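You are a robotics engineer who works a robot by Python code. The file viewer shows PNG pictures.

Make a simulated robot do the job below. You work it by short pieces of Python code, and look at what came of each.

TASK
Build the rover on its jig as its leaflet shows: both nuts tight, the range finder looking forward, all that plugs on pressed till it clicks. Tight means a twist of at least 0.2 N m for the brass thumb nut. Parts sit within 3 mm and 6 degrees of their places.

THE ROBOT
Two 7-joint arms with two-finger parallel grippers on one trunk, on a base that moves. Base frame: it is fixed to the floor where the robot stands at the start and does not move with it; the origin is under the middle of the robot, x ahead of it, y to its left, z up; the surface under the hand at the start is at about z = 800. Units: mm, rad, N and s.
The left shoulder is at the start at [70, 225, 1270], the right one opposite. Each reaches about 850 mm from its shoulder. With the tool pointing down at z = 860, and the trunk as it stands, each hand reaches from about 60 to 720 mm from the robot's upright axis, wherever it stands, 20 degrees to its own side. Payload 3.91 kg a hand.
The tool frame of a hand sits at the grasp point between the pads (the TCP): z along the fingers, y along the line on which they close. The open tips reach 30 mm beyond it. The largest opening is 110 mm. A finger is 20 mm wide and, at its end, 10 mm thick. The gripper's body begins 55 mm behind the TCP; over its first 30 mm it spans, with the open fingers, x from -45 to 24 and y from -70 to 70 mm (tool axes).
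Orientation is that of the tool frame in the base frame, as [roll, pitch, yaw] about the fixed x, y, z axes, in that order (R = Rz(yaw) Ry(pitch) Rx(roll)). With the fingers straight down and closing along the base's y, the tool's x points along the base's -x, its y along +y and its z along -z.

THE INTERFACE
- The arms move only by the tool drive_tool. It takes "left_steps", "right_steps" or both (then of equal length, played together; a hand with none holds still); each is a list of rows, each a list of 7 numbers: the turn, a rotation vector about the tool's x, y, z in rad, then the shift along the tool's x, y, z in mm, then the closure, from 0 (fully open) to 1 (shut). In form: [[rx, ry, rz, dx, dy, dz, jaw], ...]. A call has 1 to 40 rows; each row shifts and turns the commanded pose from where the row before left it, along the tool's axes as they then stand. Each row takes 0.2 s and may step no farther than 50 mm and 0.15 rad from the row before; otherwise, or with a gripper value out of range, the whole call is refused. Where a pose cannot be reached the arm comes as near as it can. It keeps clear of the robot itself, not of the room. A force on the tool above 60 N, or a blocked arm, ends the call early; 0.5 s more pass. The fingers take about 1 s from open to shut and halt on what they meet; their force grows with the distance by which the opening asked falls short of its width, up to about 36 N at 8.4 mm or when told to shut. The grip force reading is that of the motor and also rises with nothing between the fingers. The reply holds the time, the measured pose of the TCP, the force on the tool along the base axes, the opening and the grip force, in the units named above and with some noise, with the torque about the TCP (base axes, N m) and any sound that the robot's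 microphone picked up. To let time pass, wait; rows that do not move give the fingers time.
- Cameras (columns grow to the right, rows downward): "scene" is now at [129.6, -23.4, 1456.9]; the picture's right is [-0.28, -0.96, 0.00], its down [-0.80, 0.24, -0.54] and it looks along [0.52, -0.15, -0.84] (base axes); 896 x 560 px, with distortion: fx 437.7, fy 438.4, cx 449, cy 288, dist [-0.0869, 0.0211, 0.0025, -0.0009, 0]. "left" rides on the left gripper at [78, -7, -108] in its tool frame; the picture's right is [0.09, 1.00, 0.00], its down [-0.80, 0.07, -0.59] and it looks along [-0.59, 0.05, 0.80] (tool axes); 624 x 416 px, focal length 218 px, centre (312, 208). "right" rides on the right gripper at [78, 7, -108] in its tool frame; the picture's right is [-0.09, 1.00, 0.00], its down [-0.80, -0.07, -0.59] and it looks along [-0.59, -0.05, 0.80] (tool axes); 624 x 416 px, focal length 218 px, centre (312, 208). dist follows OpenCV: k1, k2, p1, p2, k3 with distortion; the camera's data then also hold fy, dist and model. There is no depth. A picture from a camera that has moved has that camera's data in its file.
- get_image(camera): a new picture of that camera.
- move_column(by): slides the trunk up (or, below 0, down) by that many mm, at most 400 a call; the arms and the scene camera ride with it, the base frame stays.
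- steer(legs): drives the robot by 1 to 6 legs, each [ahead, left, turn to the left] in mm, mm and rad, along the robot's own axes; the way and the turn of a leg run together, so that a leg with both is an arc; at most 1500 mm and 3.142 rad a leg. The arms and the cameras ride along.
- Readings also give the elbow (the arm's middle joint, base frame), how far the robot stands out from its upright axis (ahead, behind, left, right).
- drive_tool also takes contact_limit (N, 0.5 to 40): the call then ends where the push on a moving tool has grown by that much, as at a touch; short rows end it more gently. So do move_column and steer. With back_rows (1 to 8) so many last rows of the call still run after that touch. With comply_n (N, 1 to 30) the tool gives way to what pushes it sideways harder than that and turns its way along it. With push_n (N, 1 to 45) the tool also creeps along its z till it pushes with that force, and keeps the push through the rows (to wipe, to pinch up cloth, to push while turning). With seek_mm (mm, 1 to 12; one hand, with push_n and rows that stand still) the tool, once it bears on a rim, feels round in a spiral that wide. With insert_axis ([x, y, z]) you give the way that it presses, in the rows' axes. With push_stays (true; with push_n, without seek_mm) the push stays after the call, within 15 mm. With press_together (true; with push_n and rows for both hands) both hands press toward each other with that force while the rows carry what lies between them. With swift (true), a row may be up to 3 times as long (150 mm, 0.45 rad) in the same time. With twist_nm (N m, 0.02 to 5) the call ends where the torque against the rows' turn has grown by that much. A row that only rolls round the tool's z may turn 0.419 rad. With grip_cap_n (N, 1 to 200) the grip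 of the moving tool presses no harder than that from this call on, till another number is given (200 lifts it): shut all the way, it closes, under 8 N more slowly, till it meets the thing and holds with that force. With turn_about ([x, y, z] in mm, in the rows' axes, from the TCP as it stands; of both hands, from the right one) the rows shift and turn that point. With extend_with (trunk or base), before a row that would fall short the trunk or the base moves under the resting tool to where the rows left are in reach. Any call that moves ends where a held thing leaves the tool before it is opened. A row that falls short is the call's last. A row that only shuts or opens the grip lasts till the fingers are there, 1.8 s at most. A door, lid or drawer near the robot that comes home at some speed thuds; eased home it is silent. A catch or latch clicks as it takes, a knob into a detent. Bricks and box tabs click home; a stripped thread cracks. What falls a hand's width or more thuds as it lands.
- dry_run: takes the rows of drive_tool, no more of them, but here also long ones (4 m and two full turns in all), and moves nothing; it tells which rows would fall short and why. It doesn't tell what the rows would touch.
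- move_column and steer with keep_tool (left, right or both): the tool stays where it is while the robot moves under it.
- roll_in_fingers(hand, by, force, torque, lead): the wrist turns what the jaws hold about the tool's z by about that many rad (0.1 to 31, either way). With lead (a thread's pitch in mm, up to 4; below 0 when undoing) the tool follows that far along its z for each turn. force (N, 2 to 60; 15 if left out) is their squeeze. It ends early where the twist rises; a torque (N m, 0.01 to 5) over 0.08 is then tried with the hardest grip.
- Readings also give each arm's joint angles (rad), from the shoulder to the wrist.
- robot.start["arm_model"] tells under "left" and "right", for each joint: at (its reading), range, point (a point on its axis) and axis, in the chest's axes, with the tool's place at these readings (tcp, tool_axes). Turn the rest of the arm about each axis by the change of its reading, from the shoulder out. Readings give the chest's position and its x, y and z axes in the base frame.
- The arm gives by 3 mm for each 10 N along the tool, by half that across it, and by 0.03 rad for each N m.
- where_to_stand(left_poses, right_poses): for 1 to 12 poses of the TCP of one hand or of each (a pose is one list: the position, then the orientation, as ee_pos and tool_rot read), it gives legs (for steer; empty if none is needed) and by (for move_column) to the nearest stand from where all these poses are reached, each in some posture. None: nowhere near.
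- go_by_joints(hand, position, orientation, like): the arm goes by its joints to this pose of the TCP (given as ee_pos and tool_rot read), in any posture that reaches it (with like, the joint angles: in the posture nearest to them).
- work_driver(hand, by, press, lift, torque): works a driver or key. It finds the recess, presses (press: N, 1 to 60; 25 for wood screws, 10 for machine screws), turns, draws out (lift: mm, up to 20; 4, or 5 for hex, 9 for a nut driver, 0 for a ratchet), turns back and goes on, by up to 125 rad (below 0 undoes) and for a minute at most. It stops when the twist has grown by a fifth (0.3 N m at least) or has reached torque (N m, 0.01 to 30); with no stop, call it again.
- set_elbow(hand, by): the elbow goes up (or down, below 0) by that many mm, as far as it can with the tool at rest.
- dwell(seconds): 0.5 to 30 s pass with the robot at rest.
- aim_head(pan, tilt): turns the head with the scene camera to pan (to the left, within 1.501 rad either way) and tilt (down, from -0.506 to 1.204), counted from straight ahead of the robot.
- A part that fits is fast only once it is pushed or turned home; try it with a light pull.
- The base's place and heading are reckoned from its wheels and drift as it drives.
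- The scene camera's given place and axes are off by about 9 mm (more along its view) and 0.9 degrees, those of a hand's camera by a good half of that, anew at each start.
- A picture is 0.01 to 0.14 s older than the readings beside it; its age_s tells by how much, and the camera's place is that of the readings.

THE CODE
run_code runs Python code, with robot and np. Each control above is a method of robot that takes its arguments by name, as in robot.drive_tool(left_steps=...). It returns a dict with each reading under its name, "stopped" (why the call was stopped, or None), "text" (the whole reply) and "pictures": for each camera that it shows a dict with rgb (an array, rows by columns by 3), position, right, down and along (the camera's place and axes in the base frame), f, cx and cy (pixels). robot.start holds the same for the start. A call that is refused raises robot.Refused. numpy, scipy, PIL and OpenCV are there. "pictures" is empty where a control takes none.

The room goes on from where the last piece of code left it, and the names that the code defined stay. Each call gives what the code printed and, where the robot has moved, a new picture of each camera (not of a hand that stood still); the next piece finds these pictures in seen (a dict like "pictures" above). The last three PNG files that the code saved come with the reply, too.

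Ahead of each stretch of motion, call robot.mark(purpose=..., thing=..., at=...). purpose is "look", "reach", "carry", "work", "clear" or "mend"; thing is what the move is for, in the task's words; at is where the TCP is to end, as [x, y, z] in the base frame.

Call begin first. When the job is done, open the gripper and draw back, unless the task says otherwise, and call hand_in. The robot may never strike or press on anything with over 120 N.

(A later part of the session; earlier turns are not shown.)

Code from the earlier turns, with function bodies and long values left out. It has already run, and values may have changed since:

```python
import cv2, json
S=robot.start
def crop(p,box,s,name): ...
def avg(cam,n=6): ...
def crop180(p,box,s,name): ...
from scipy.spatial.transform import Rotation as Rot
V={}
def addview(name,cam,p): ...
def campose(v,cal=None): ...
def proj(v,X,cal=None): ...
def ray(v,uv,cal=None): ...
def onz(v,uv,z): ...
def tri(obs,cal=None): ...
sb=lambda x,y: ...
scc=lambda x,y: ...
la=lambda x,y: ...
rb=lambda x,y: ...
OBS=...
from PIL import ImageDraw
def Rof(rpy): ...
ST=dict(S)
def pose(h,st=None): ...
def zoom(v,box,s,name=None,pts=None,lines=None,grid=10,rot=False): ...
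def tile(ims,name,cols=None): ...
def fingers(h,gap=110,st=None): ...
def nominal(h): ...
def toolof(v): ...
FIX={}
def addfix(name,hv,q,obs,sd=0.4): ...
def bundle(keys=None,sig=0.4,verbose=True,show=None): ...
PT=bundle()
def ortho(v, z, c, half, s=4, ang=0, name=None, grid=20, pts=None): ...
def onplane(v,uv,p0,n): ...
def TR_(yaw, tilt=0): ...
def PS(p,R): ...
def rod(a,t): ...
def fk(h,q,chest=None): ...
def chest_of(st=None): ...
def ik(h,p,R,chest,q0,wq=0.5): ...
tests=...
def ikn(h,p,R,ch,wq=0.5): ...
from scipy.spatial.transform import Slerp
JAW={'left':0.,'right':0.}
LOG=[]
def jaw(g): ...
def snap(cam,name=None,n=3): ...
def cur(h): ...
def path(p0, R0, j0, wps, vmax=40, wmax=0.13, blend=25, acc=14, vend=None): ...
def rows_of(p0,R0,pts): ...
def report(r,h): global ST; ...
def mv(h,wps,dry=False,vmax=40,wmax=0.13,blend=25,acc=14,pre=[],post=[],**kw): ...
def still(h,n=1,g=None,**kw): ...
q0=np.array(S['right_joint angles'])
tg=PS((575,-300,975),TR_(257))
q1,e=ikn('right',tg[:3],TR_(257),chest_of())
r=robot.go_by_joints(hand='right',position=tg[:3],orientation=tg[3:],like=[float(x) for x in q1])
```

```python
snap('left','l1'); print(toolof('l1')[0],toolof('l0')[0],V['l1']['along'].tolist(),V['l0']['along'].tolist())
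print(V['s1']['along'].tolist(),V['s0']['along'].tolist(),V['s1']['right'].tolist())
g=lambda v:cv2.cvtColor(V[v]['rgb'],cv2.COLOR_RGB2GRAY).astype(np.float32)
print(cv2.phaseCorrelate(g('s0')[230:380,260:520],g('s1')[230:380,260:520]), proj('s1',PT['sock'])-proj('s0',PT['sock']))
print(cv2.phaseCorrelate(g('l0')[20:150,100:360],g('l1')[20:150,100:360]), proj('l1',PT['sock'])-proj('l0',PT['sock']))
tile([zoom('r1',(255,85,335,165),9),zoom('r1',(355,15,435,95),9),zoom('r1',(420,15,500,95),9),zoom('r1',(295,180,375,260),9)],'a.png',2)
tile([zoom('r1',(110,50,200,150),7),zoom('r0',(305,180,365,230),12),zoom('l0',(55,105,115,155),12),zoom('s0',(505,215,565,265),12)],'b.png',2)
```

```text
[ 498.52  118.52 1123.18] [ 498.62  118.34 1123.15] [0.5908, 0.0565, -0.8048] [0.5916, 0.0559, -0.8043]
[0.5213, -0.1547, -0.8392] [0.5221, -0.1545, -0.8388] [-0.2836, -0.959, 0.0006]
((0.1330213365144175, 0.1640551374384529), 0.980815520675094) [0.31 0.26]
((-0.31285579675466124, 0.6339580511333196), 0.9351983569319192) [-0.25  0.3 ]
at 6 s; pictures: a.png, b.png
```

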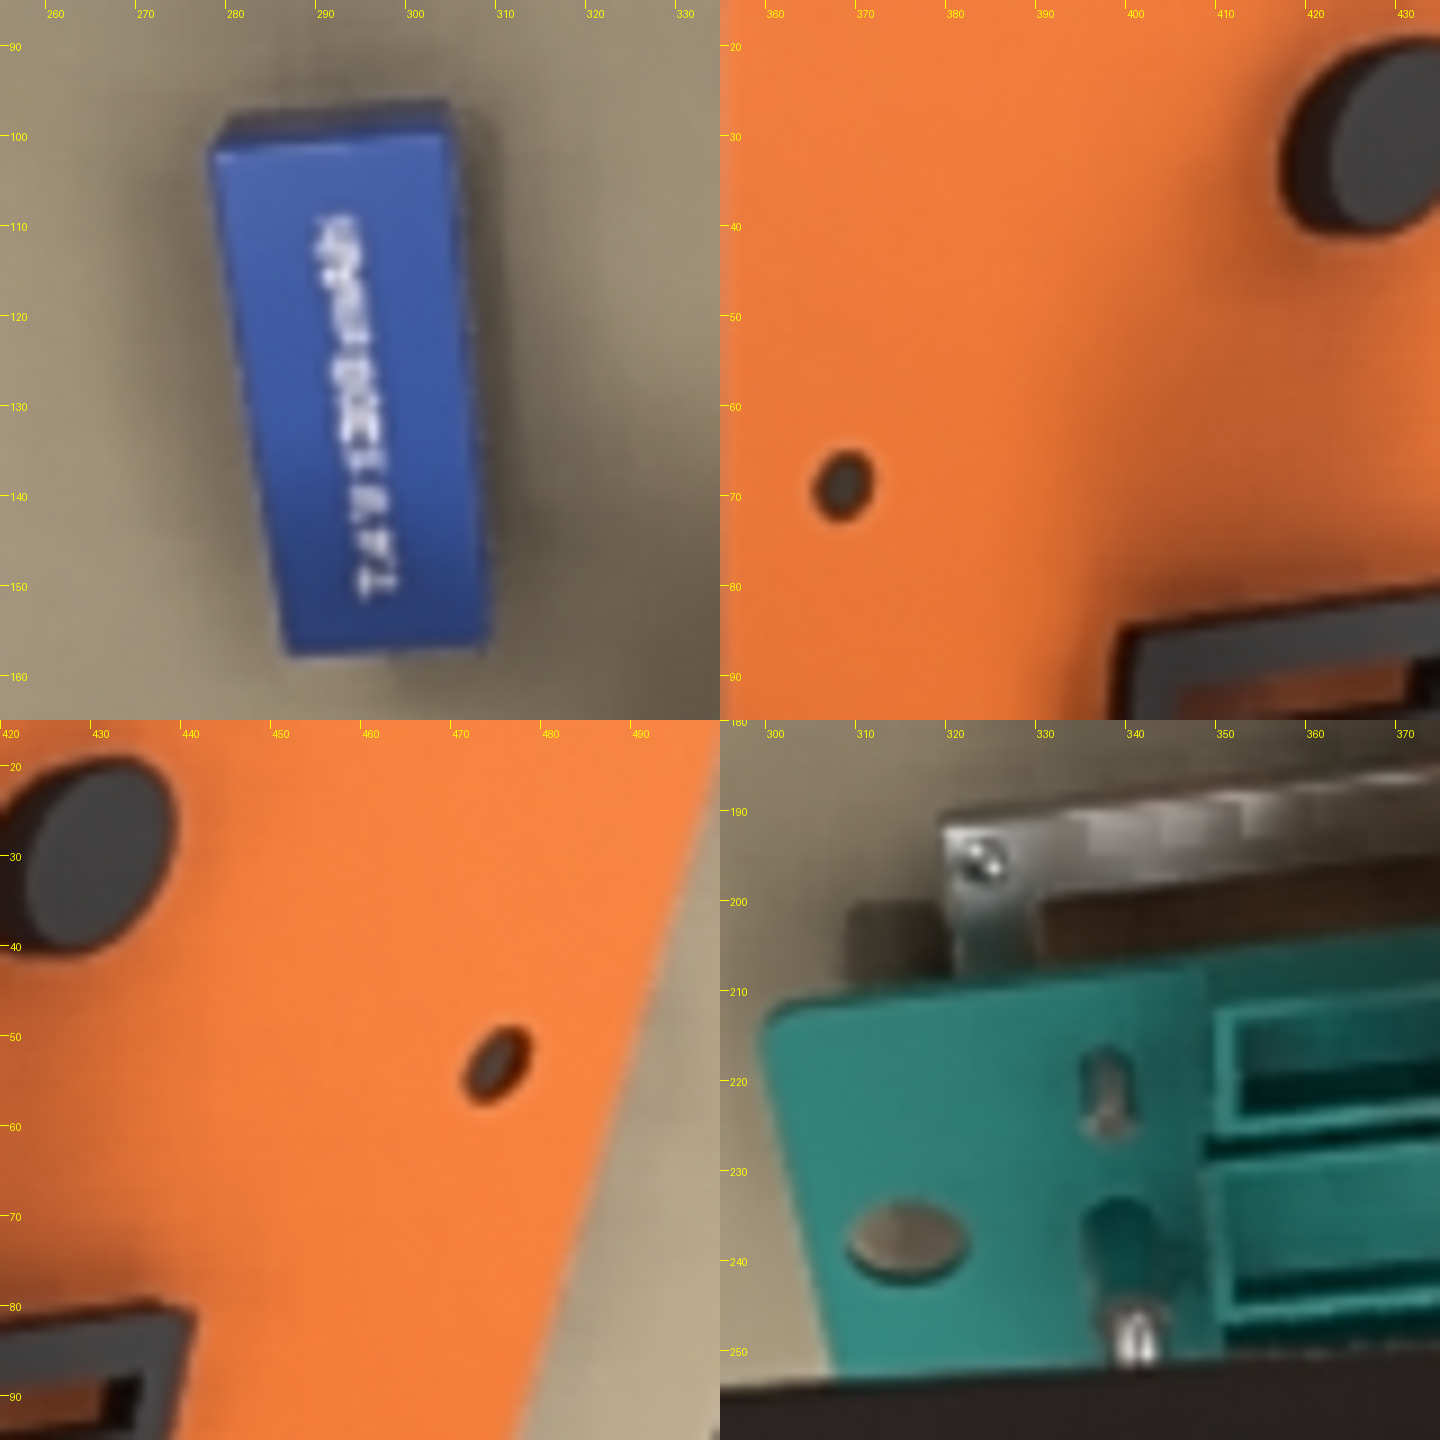

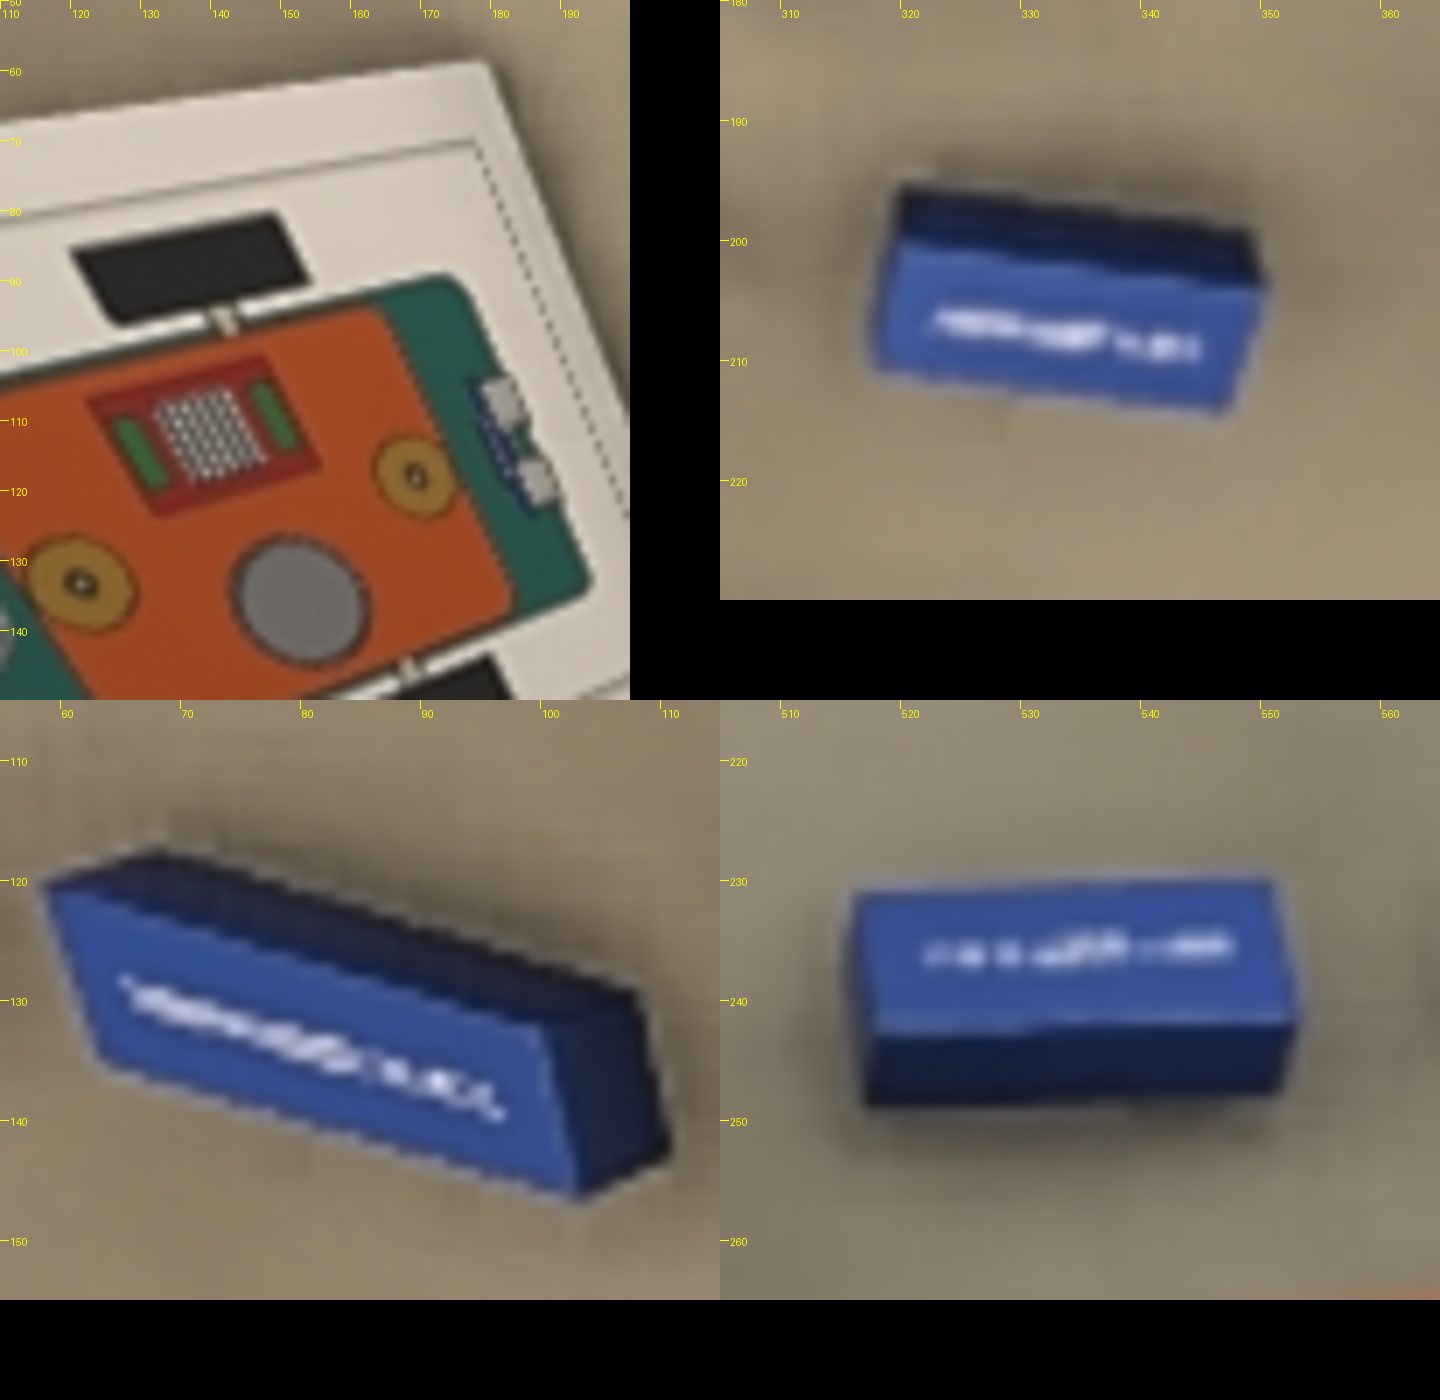

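```python
def ob(v,**kw):
    for k,uv in kw.items(): OBS.setdefault(k,{})[v]=uv
ob('r1',bFR=(278.2,101.3),bNR=(305.3,99.6),bNL=(309.7,157.0),bFL=(286.6,158.2),dh_far=(368.7,69.0),dh_near=(475.3,53.3),dpost=(431.0,29.7),rearhole=(315.9,238.0),pinBR=(338.2,224.8),leafBR=(179.5,58.6),lf1=(121.5,133.3),lf2=(169.6,118))
ob('r0',bNR=(320,200.3),bNL=(350.3,204.3),bFL=(347.3,214.7),bFR=(317.4,211))
ob('l0',bNR=(58.5,120.3),bNL=(100,132.2),bFL=(103.4,147),bFR=(63.4,135.4),lf1=la(216,739),lf2=la(262,667))
ob('s0',bNL=(517.8,242.8),bNR=(553.5,241.6),bFR=(551,229.7),bFL=(516.2,230.8),lf1=(541.2,157),lf2=(330+1051/5,30+754/5))
PT=bundle()
```

```text
scene [ 0.49 -1.33  0.24] [-8.21  6.96 -2.53] sd [0.11 0.12 0.07] [1.44 1.11 0.58]
left [-0.4  -0.27 -0.46] [1.7  2.35 9.76] sd [0.12 0.11 0.08] [0.44 0.43 0.58]
right [-0.94  0.02 -0.05] [-4.52 -4.04  0.9 ] sd [0.12 0.09 0.09] [0.44 0.43 0.65]
nutL [510.22 169.35 813.57] sd [0.8 0.9 1.4] {'s0': 0.2, 'l0': 0.2, 'r0': 0.1}
wh1 [519.84  65.81 818.02] sd [0.7 0.6 1.2] {'s0': 0.1, 'l0': 0.0, 'r0': 0.1}
nutR [ 403.69 -419.54  812.97] sd [1.1 1.3 2.8] {'s0': 0.0, 'r0': 0.0}
dh_near [ 404.68 -319.77  816.4 ] sd [0.5 0.4 0.8] {'s0': 0.2, 'r0': 0.2, 'r1': 0.1}
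dh_far [ 506.92 -339.26  816.28] sd [0.4 0.4 1. ] {'s0': 0.1, 'r0': 0.5, 'l0': 0.2, 'r1': 0.1}
studF [ 485.84 -123.64  883.74] sd [0.4 0.4 0.8] {'s0': 0.2, 'l0': 0.2, 'r0': 0.3}
lidar [615.89 -17.75 828.61] sd [0.9 0.6 1.4] {'s0': 0.3, 'l0': 0.5, 'r0': 0.3}
caster [638.4  165.32 834.41] sd [1.1 1.  1.5] {'s0': 0.3, 'l0': 0.2, 'r0': 0.7}
rearhole [ 623.79 -147.95  841.01] sd [0.6 0.6 1. ] {'s0': 0.2, 'l0': 0.4, 'r1': 0.3}
dpost [ 450.68 -353.3   826.76] sd [0.5 0.4 0.9] {'s0': 0.2, 'r0': 0.2, 'r1': 0.1}
pinFL [491.74 -89.29 856.31] sd [0.5 0.4 0.9] {'s0': 0.1, 'l0': 0.1, 'r0': 0.1}
pinFR [ 480.02 -158.14  856.03] sd [0.5 0.5 0.9] {'s0': 0.2, 'l0': 0.1, 'r0': 0.2}
pinBL [ 593.9  -106.84  856.12] sd [1.2 0.9 1.9] {'s0': 0.2, 'l0': 0.2}
pinBR [ 582.79 -176.29  854.96] sd [0.5 0.5 0.9] {'s0': 0.1, 'l0': 0.5, 'r1': 0.4}
sock [ 454.24 -118.31  852.36] sd [0.5 0.4 0.9] {'s0': 0.7, 'l0': 0.4, 'r0': 0.2}
leafBR [ 692.69 -408.41  802.4 ] sd [0.8 0.7 1.6] {'s0': 0.4, 'l0': 0.5, 'r0': 0.3, 'r1': 0.2}
leafBL [777.8    2.28 802.91] sd [3.9 1.  4.3] {'s0': 0.0, 'l0': 0.0}
Lm+ [ 488.85   63.4  1093.09] sd [0.3 0.3 0.4] {'l0': 0.1, 's0': 0.4}
Lm- [ 508.31   63.27 1092.81] sd [0.3 0.3 0.4] {'l0': 0.3}
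Lp+ [ 488.8   173.47 1093.45] sd [0.3 0.3 0.4] {'l0': 0.1}
Lp- [ 508.6   173.72 1093.32] sd [0.3 0.3 0.4] {'l0': 0.3, 's0': 0.7}
Rm+ [ 381.48 -384.18 1061.5 ] sd [0.3 0.3 0.4] {'r0': 0.3, 's0': 0.1}
Rm- [ 400.98 -384.45 1061.42] sd [0.3 0.3 0.4] {'r0': 0.1, 's0': 0.2}
Rp+ [ 381.44 -274.33 1061.67] sd [0.3 0.3 0.3] {'r0': 0.1, 's0': 0.3}
Rp- [ 401.05 -274.47 1061.58] sd [0.3 0.3 0.4] {'r0': 0.1}
bFR [ 607.14 -340.37  817.54] sd [0.5 0.5 1.2] {'r1': 0.1, 'r0': 0.1, 'l0': 0.1, 's0': 0.1}
bNR [ 578.42 -332.72  817.75] sd [0.5 0.4 1.1] {'r1': 0.4, 'r0': 0.2, 'l0': 0.5, 's0': 0.2}
bNL [ 594.48 -267.84  818.48] sd [0.5 0.5 1.1] {'r1': 0.2, 'r0': 0.3, 'l0': 0.2, 's0': 0.3}
bFL [ 623.33 -275.18  818.26] sd [0.5 0.5 1.1] {'r1': 0.1, 'r0': 0.3, 'l0': 0.2, 's0': 0.2}
lf1 [ 745.04 -369.1   876.74] sd [0.9 0.6 1.2] {'r1': 0.1, 'l0': 0.2, 's0': 0.1}
lf2 [ 720.53 -364.    836.25] sd [0.8 0.6 1.4] {'r1': 0.1, 'l0': 0.2, 's0': 0.5}
at 6 s; pictures: none, as the robot has not moved
```

```python
C0=np.mean([PT[k] for k in ['pinFL','pinFR','pinBL','pinBR']],0); d=PT['rearhole']-PT['sock']; print(C0,np.degrees(np.arctan2(d[1],d[0])))
ang=np.radians(-9.9)
def CH(u,w,z): return np.array([C0[0]+u*np.cos(ang)-w*np.sin(ang),C0[1]+u*np.sin(ang)+w*np.cos(ang),z])
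def toCH(X):
    d=np.array(X)-C0; return np.array([d[0]*np.cos(ang)+d[1]*np.sin(ang),-d[0]*np.sin(ang)+d[1]*np.cos(ang),X[2]])
tile([ortho(v,850,C0,(50,60),6,ang,grid=10) for v in ['s0','l0','r0','r1']],'a.png',2)
```

```text
[ 537.11 -132.64  855.86] -9.916812437665197
at 6 s; pictures: a.png
```

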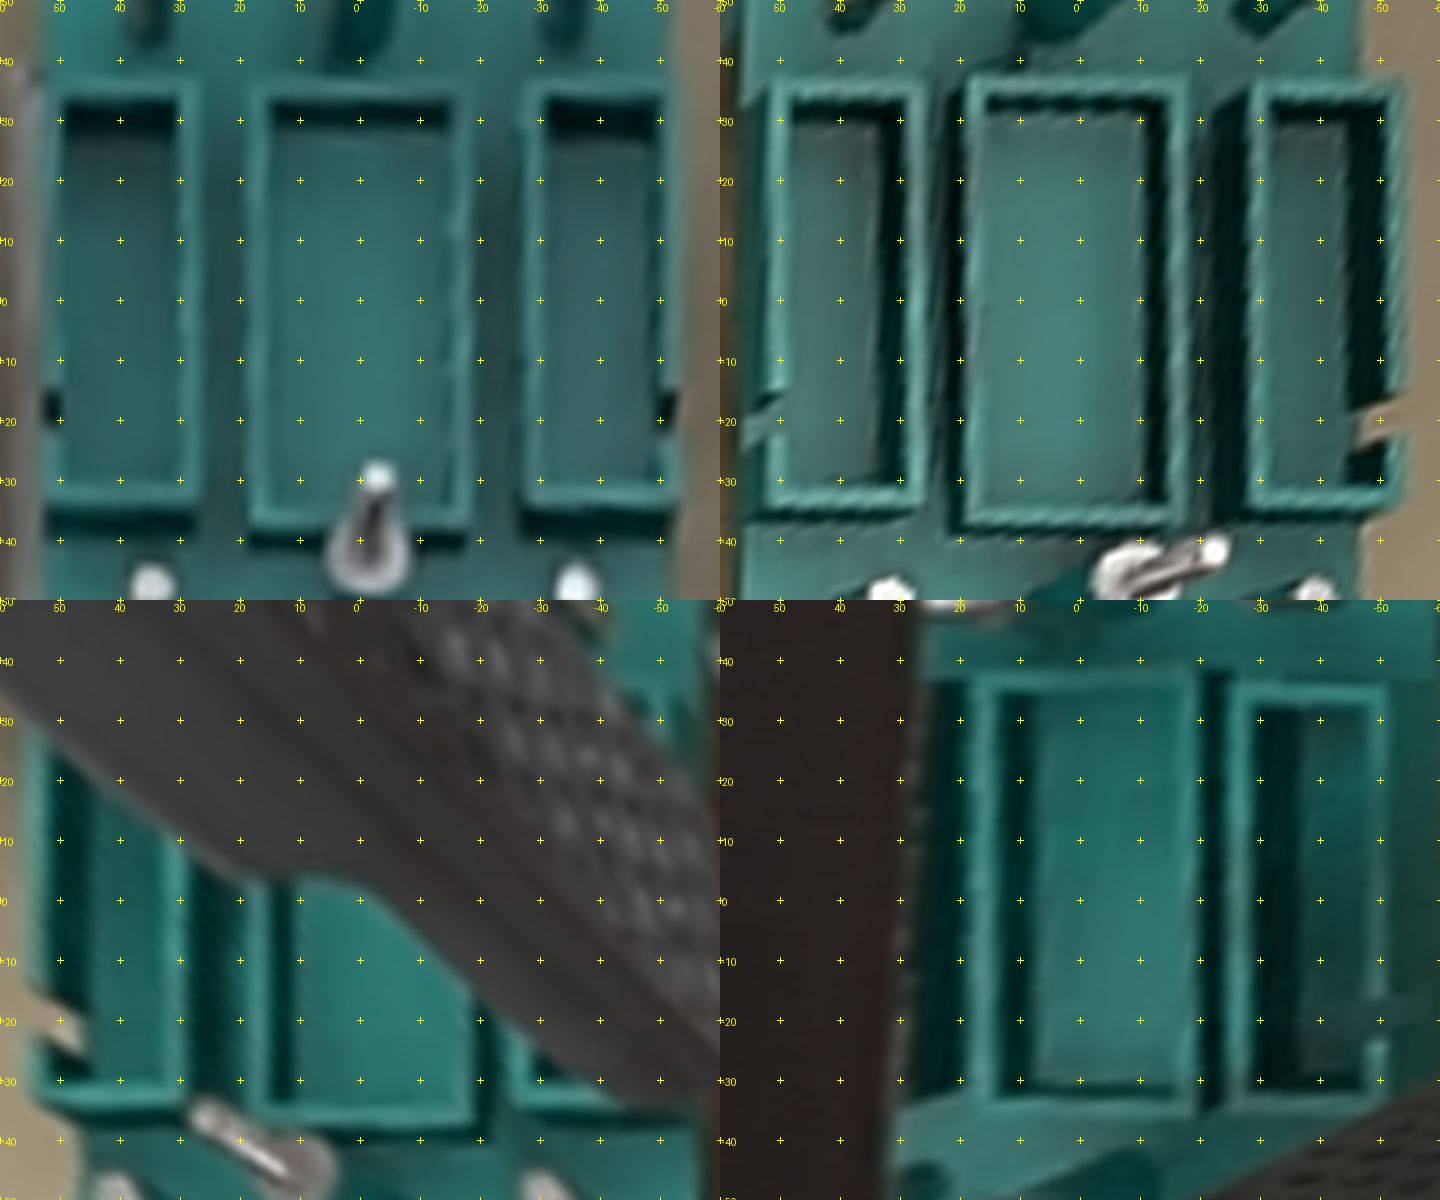

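```python
bat=np.mean([PT[k] for k in ['bFR','bNR','bNL','bFL']],0)
robot.mark(purpose='reach',thing='battery',at=[bat[0],bat[1],839.5])
mv('right',[((bat[0],bat[1],880),TR_(256.1),46),((bat[0],bat[1],839.5),)],vmax=30,acc=10)
snap('right','r2')
def box(c,L,W,z0,z1,a):
    u=np.array([np.cos(a),np.sin(a),0]);w=np.array([-np.sin(a),np.cos(a),0]); o=[]
    cs=[np.array([c[0],c[1],0])+i*L/2*u+j*W/2*w for i,j in [(1,1),(1,-1),(-1,-1),(-1,1),(1,1)]]
    for z in (z0,z1): o.append([p+[0,0,z] for p in cs])
    return o
zoom('r2',(230,100,400,240),8,'a.png',lines=box(bat,66.5,29.5,800,818,np.radians(76.1)))
```

```text
t 7.8 stop None | tcp [ 599.7 -302.4  838.7] rpy [ 180.    -0.  -103.7] read [599.1, -301.9, 837.6] F [0.2, -0.1, -0.1] T [0.05, -0.02, -0.01] gap 46.4 0.1 q [1.504, 0.487, -2.175, 0.922, -1.005, 0.314, 0.787] ["right joints allow a turn about the tool's z of: [2.618, -4.014]"]
at 8 s; pictures: scene, right, a.png
```

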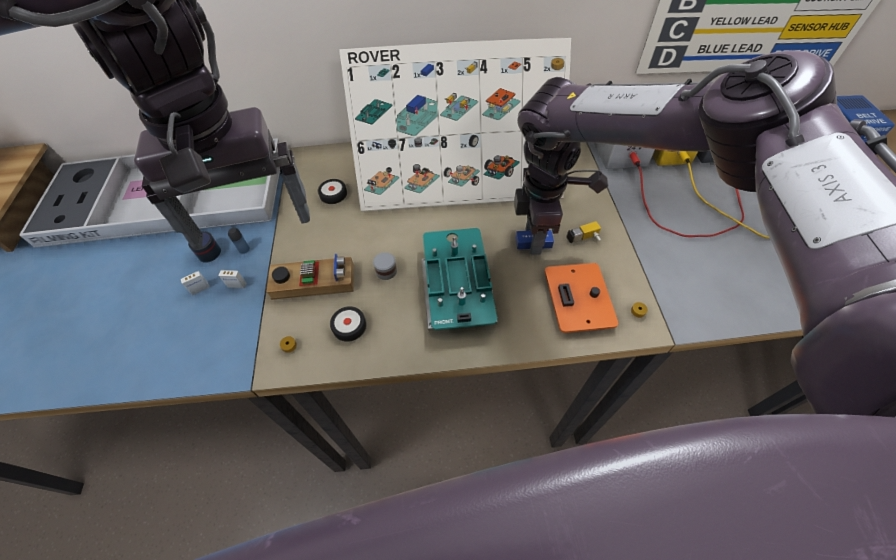

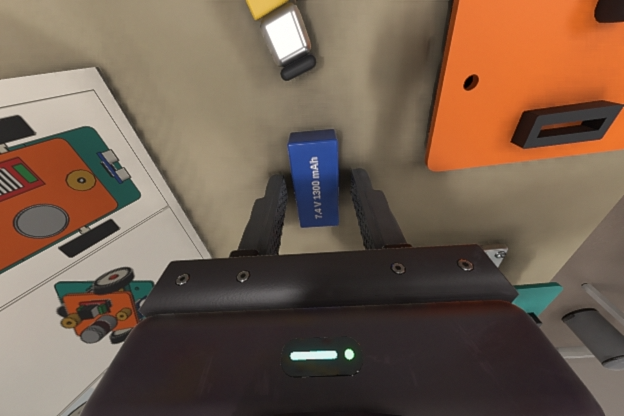

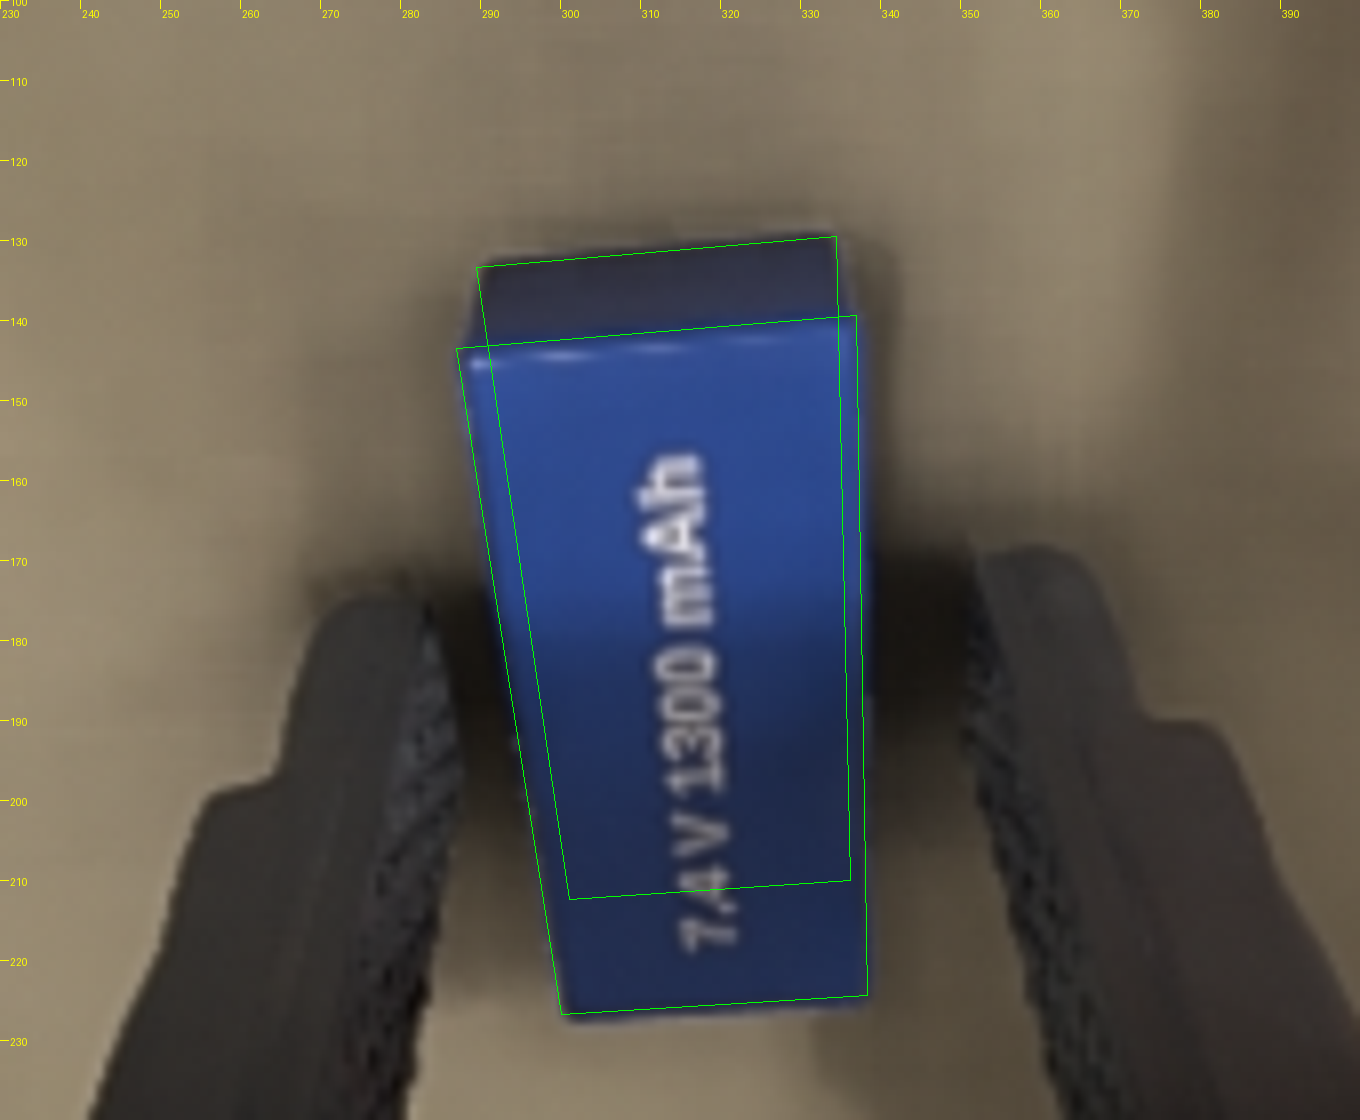

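```python
still('right',1,0)
snap('right','r3'); pg,Rg=toolof('r3'); inb=Rg.T@(np.array([bat[0],bat[1],800])-pg); print(inb); inb[1]=0
Rp=TR_(350.1); tgt=CH(0.8,0,841.3)-Rp@inb
robot.mark(purpose='carry',thing='battery',at=[float(x) for x in tgt])
mv('right',[((pg[0],pg[1],890),),((575,-245,945),TR_(300)),((tgt[0],tgt[1],945),Rp),(tgt+[0,0,18],)],blend=35)
snap('right','r4'); snap('scene','s4')
p,R=toolof('r4'); c=p+R@inb; print('battery in chassis frame',toCH(c))
L=box(c,66.5,29.5,c[2],c[2]+18,ang)+box(CH(0.8,0,0),68+6,30.5+6,848.5,848.5,ang)
zoom('r4',(200,60,430,250),6.5,'a.png',lines=L,pts=[PT[k] for k in PT if k not in FIX])
zoom('s4',(410,215,510,335),9,'b.png',lines=L)
```

```text
t 8.9 stop None | tcp [ 599.6 -303.3  837.8] rpy [ 179.8   -0.  -103.7] read [598.8, -303.6, 837.2] F [-0.9, 0.2, -0.4] T [-0.03, -0.04, -0.02] gap 29.1 35.9 q [1.503, 0.485, -2.176, 0.918, -1.005, 0.319, 0.784] ["right joints allow a turn about the tool's z of: [2.618, -4.014]"]
[ 0.4  -1.48 37.78]
t 13.5 stop None | tcp [ 538.  -132.9  899. ] rpy [-180.    -0.   -10.3] read [537.5, -132.5, 898.8] F [0.3, -0.4, -1.0] T [-0.01, 0.01, 0.01] gap 29.1 36.5 q [1.735, 0.354, -2.203, 1.419, -1.019, 0.229, -0.309] ["right joints allow a turn about the tool's z of: [3.491, -2.793]"]
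battery in chassis frame [  1.32  -0.06 861.23]
at 14 s; pictures: scene, right, a.png, b.png
```

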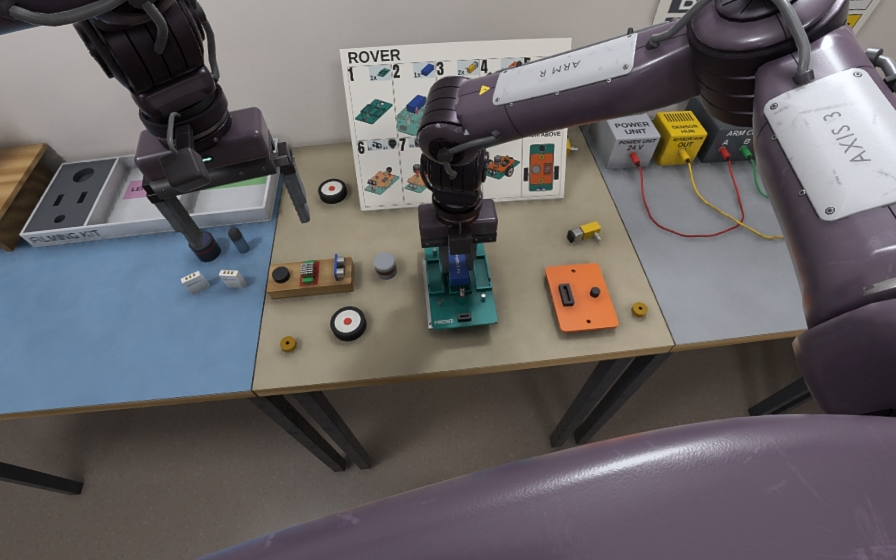

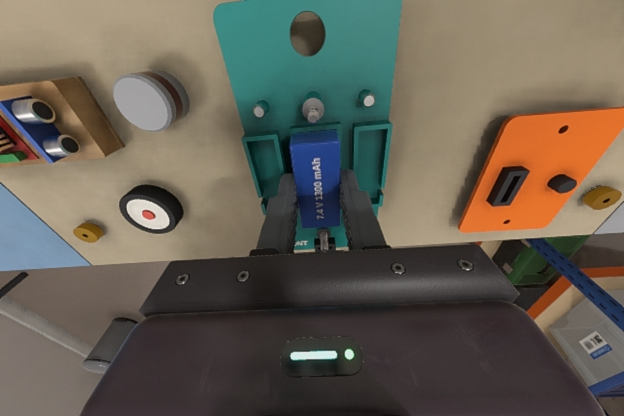

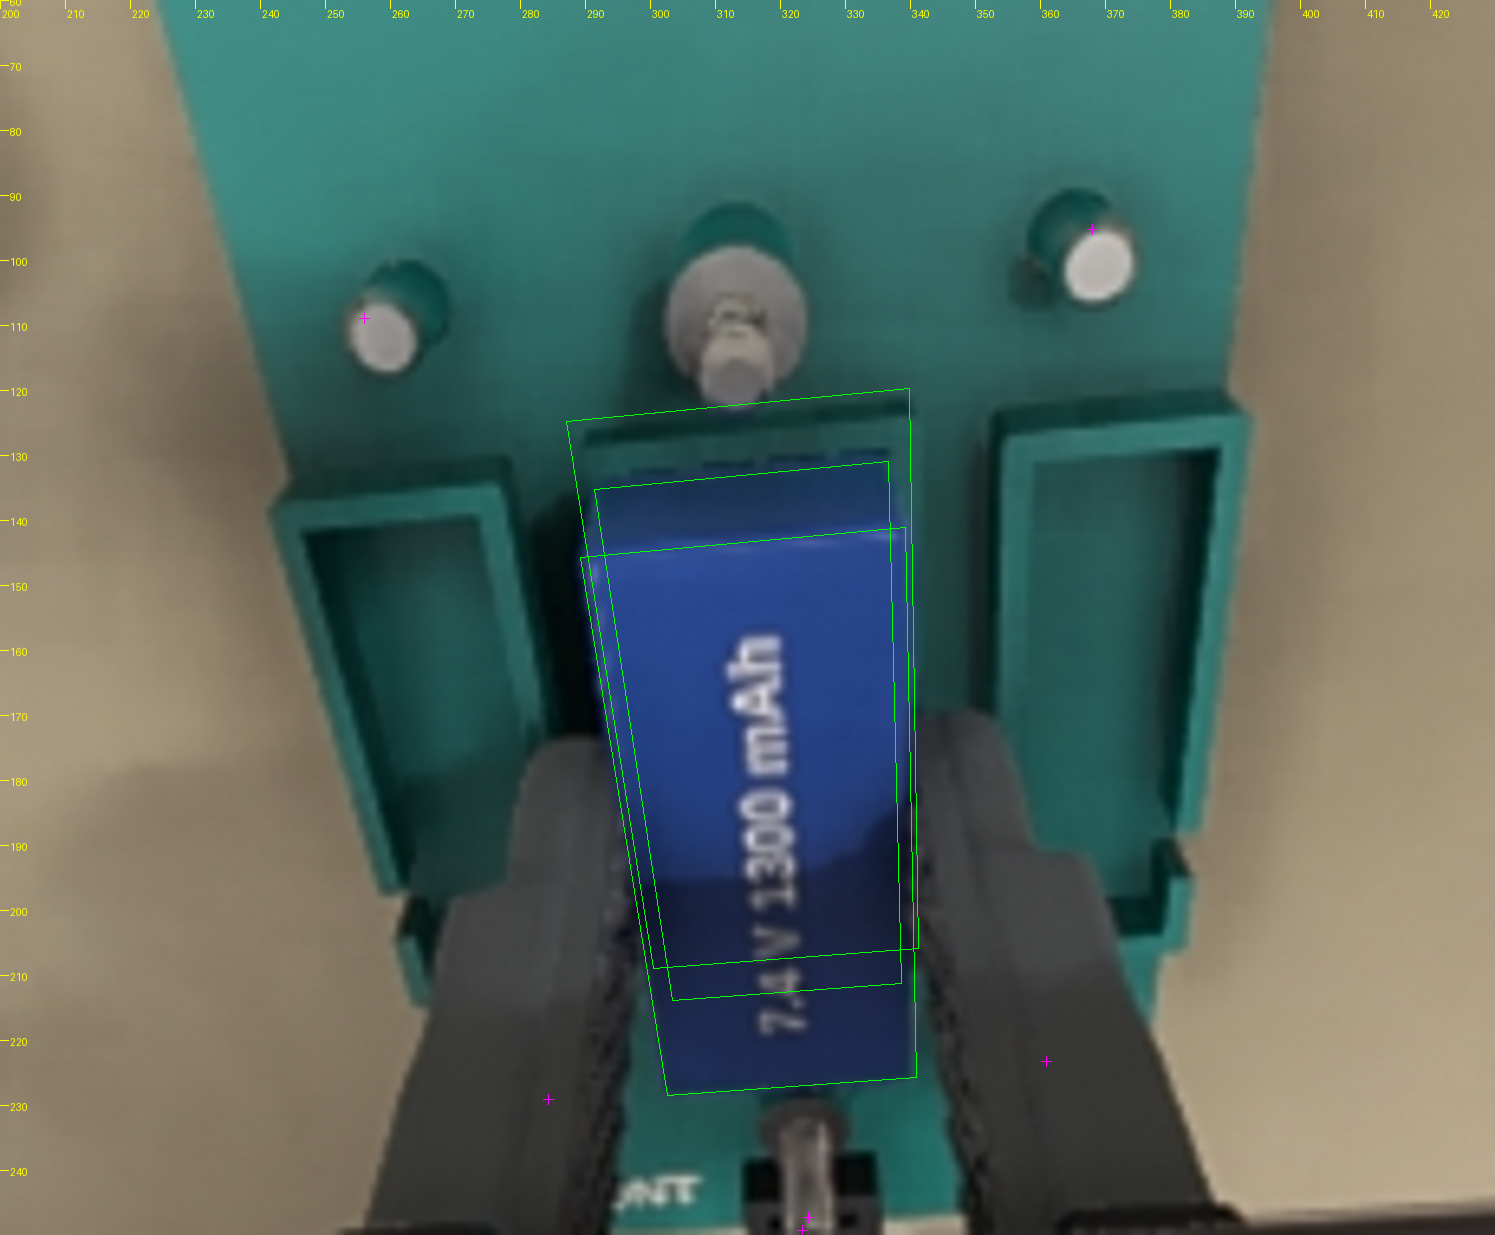

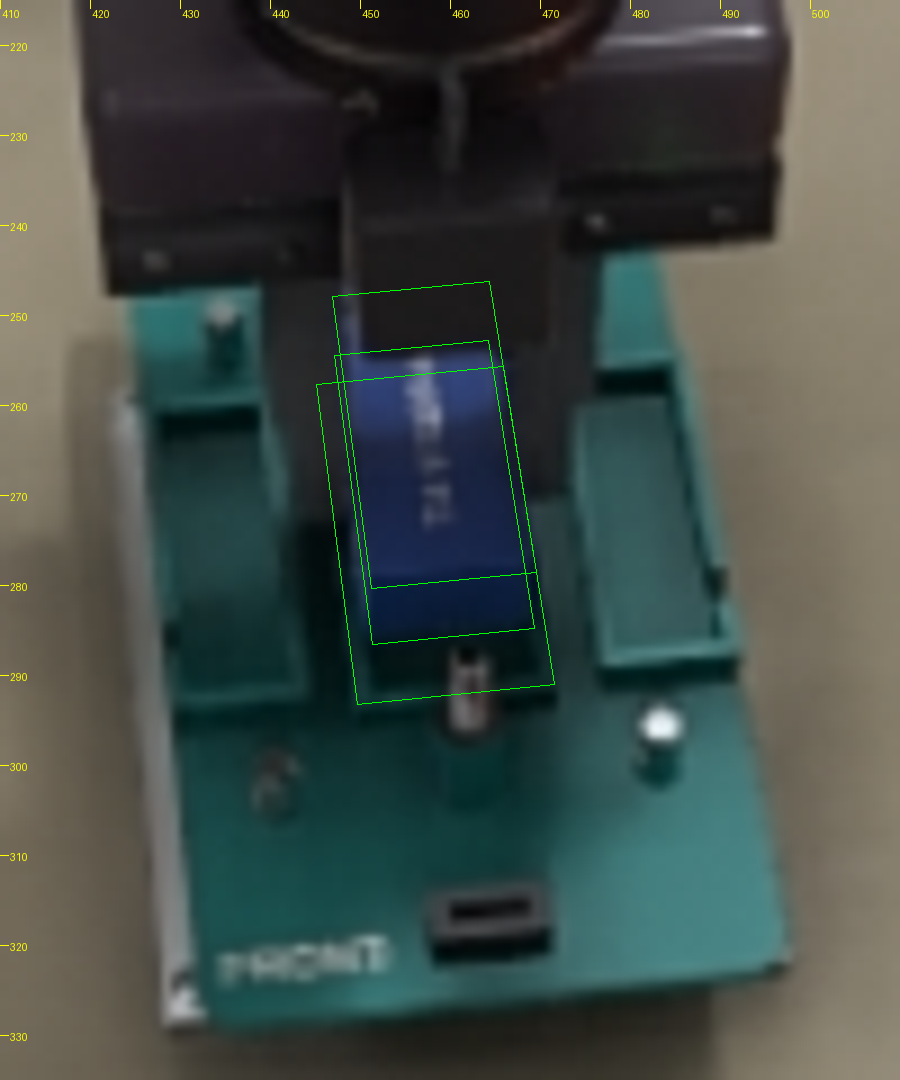

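```python
def patches(v,keys,name,half=20,s=9,cols=4):
    ims=[]
    for k in keys:
        X=PT[k] if isinstance(k,str) else k
        u=proj(v,X); x0=int(round((u[0]-half)/10)*10); y0=int(round((u[1]-half)/10)*10)
        im=zoom(v,(x0,y0,x0+2*half,y0+2*half),s,pts=[X]); ImageDraw.Draw(im).text((40,30),str(k),fill=(0,255,255)); ims.append(im); print(k,(x0,y0),end='; ')
    tile(ims,name,cols); print()
patches('r4',['nutL','wh1','nutR','dh_near','dh_far','dpost','pinBL','pinBR'],'a.png')
tile([zoom('r4',(270,0,350,70),9),zoom('r4',(110,65,190,135),9)],'b.png')
```

```text
nutL (60, 220); wh1 (130, 190); nutR (590, 180); dh_near (490, 200); dh_far (540, 110); dpost (550, 160); pinBL (240, 90); pinBR (350, 80);
at 14 s; pictures: a.png, b.png
```

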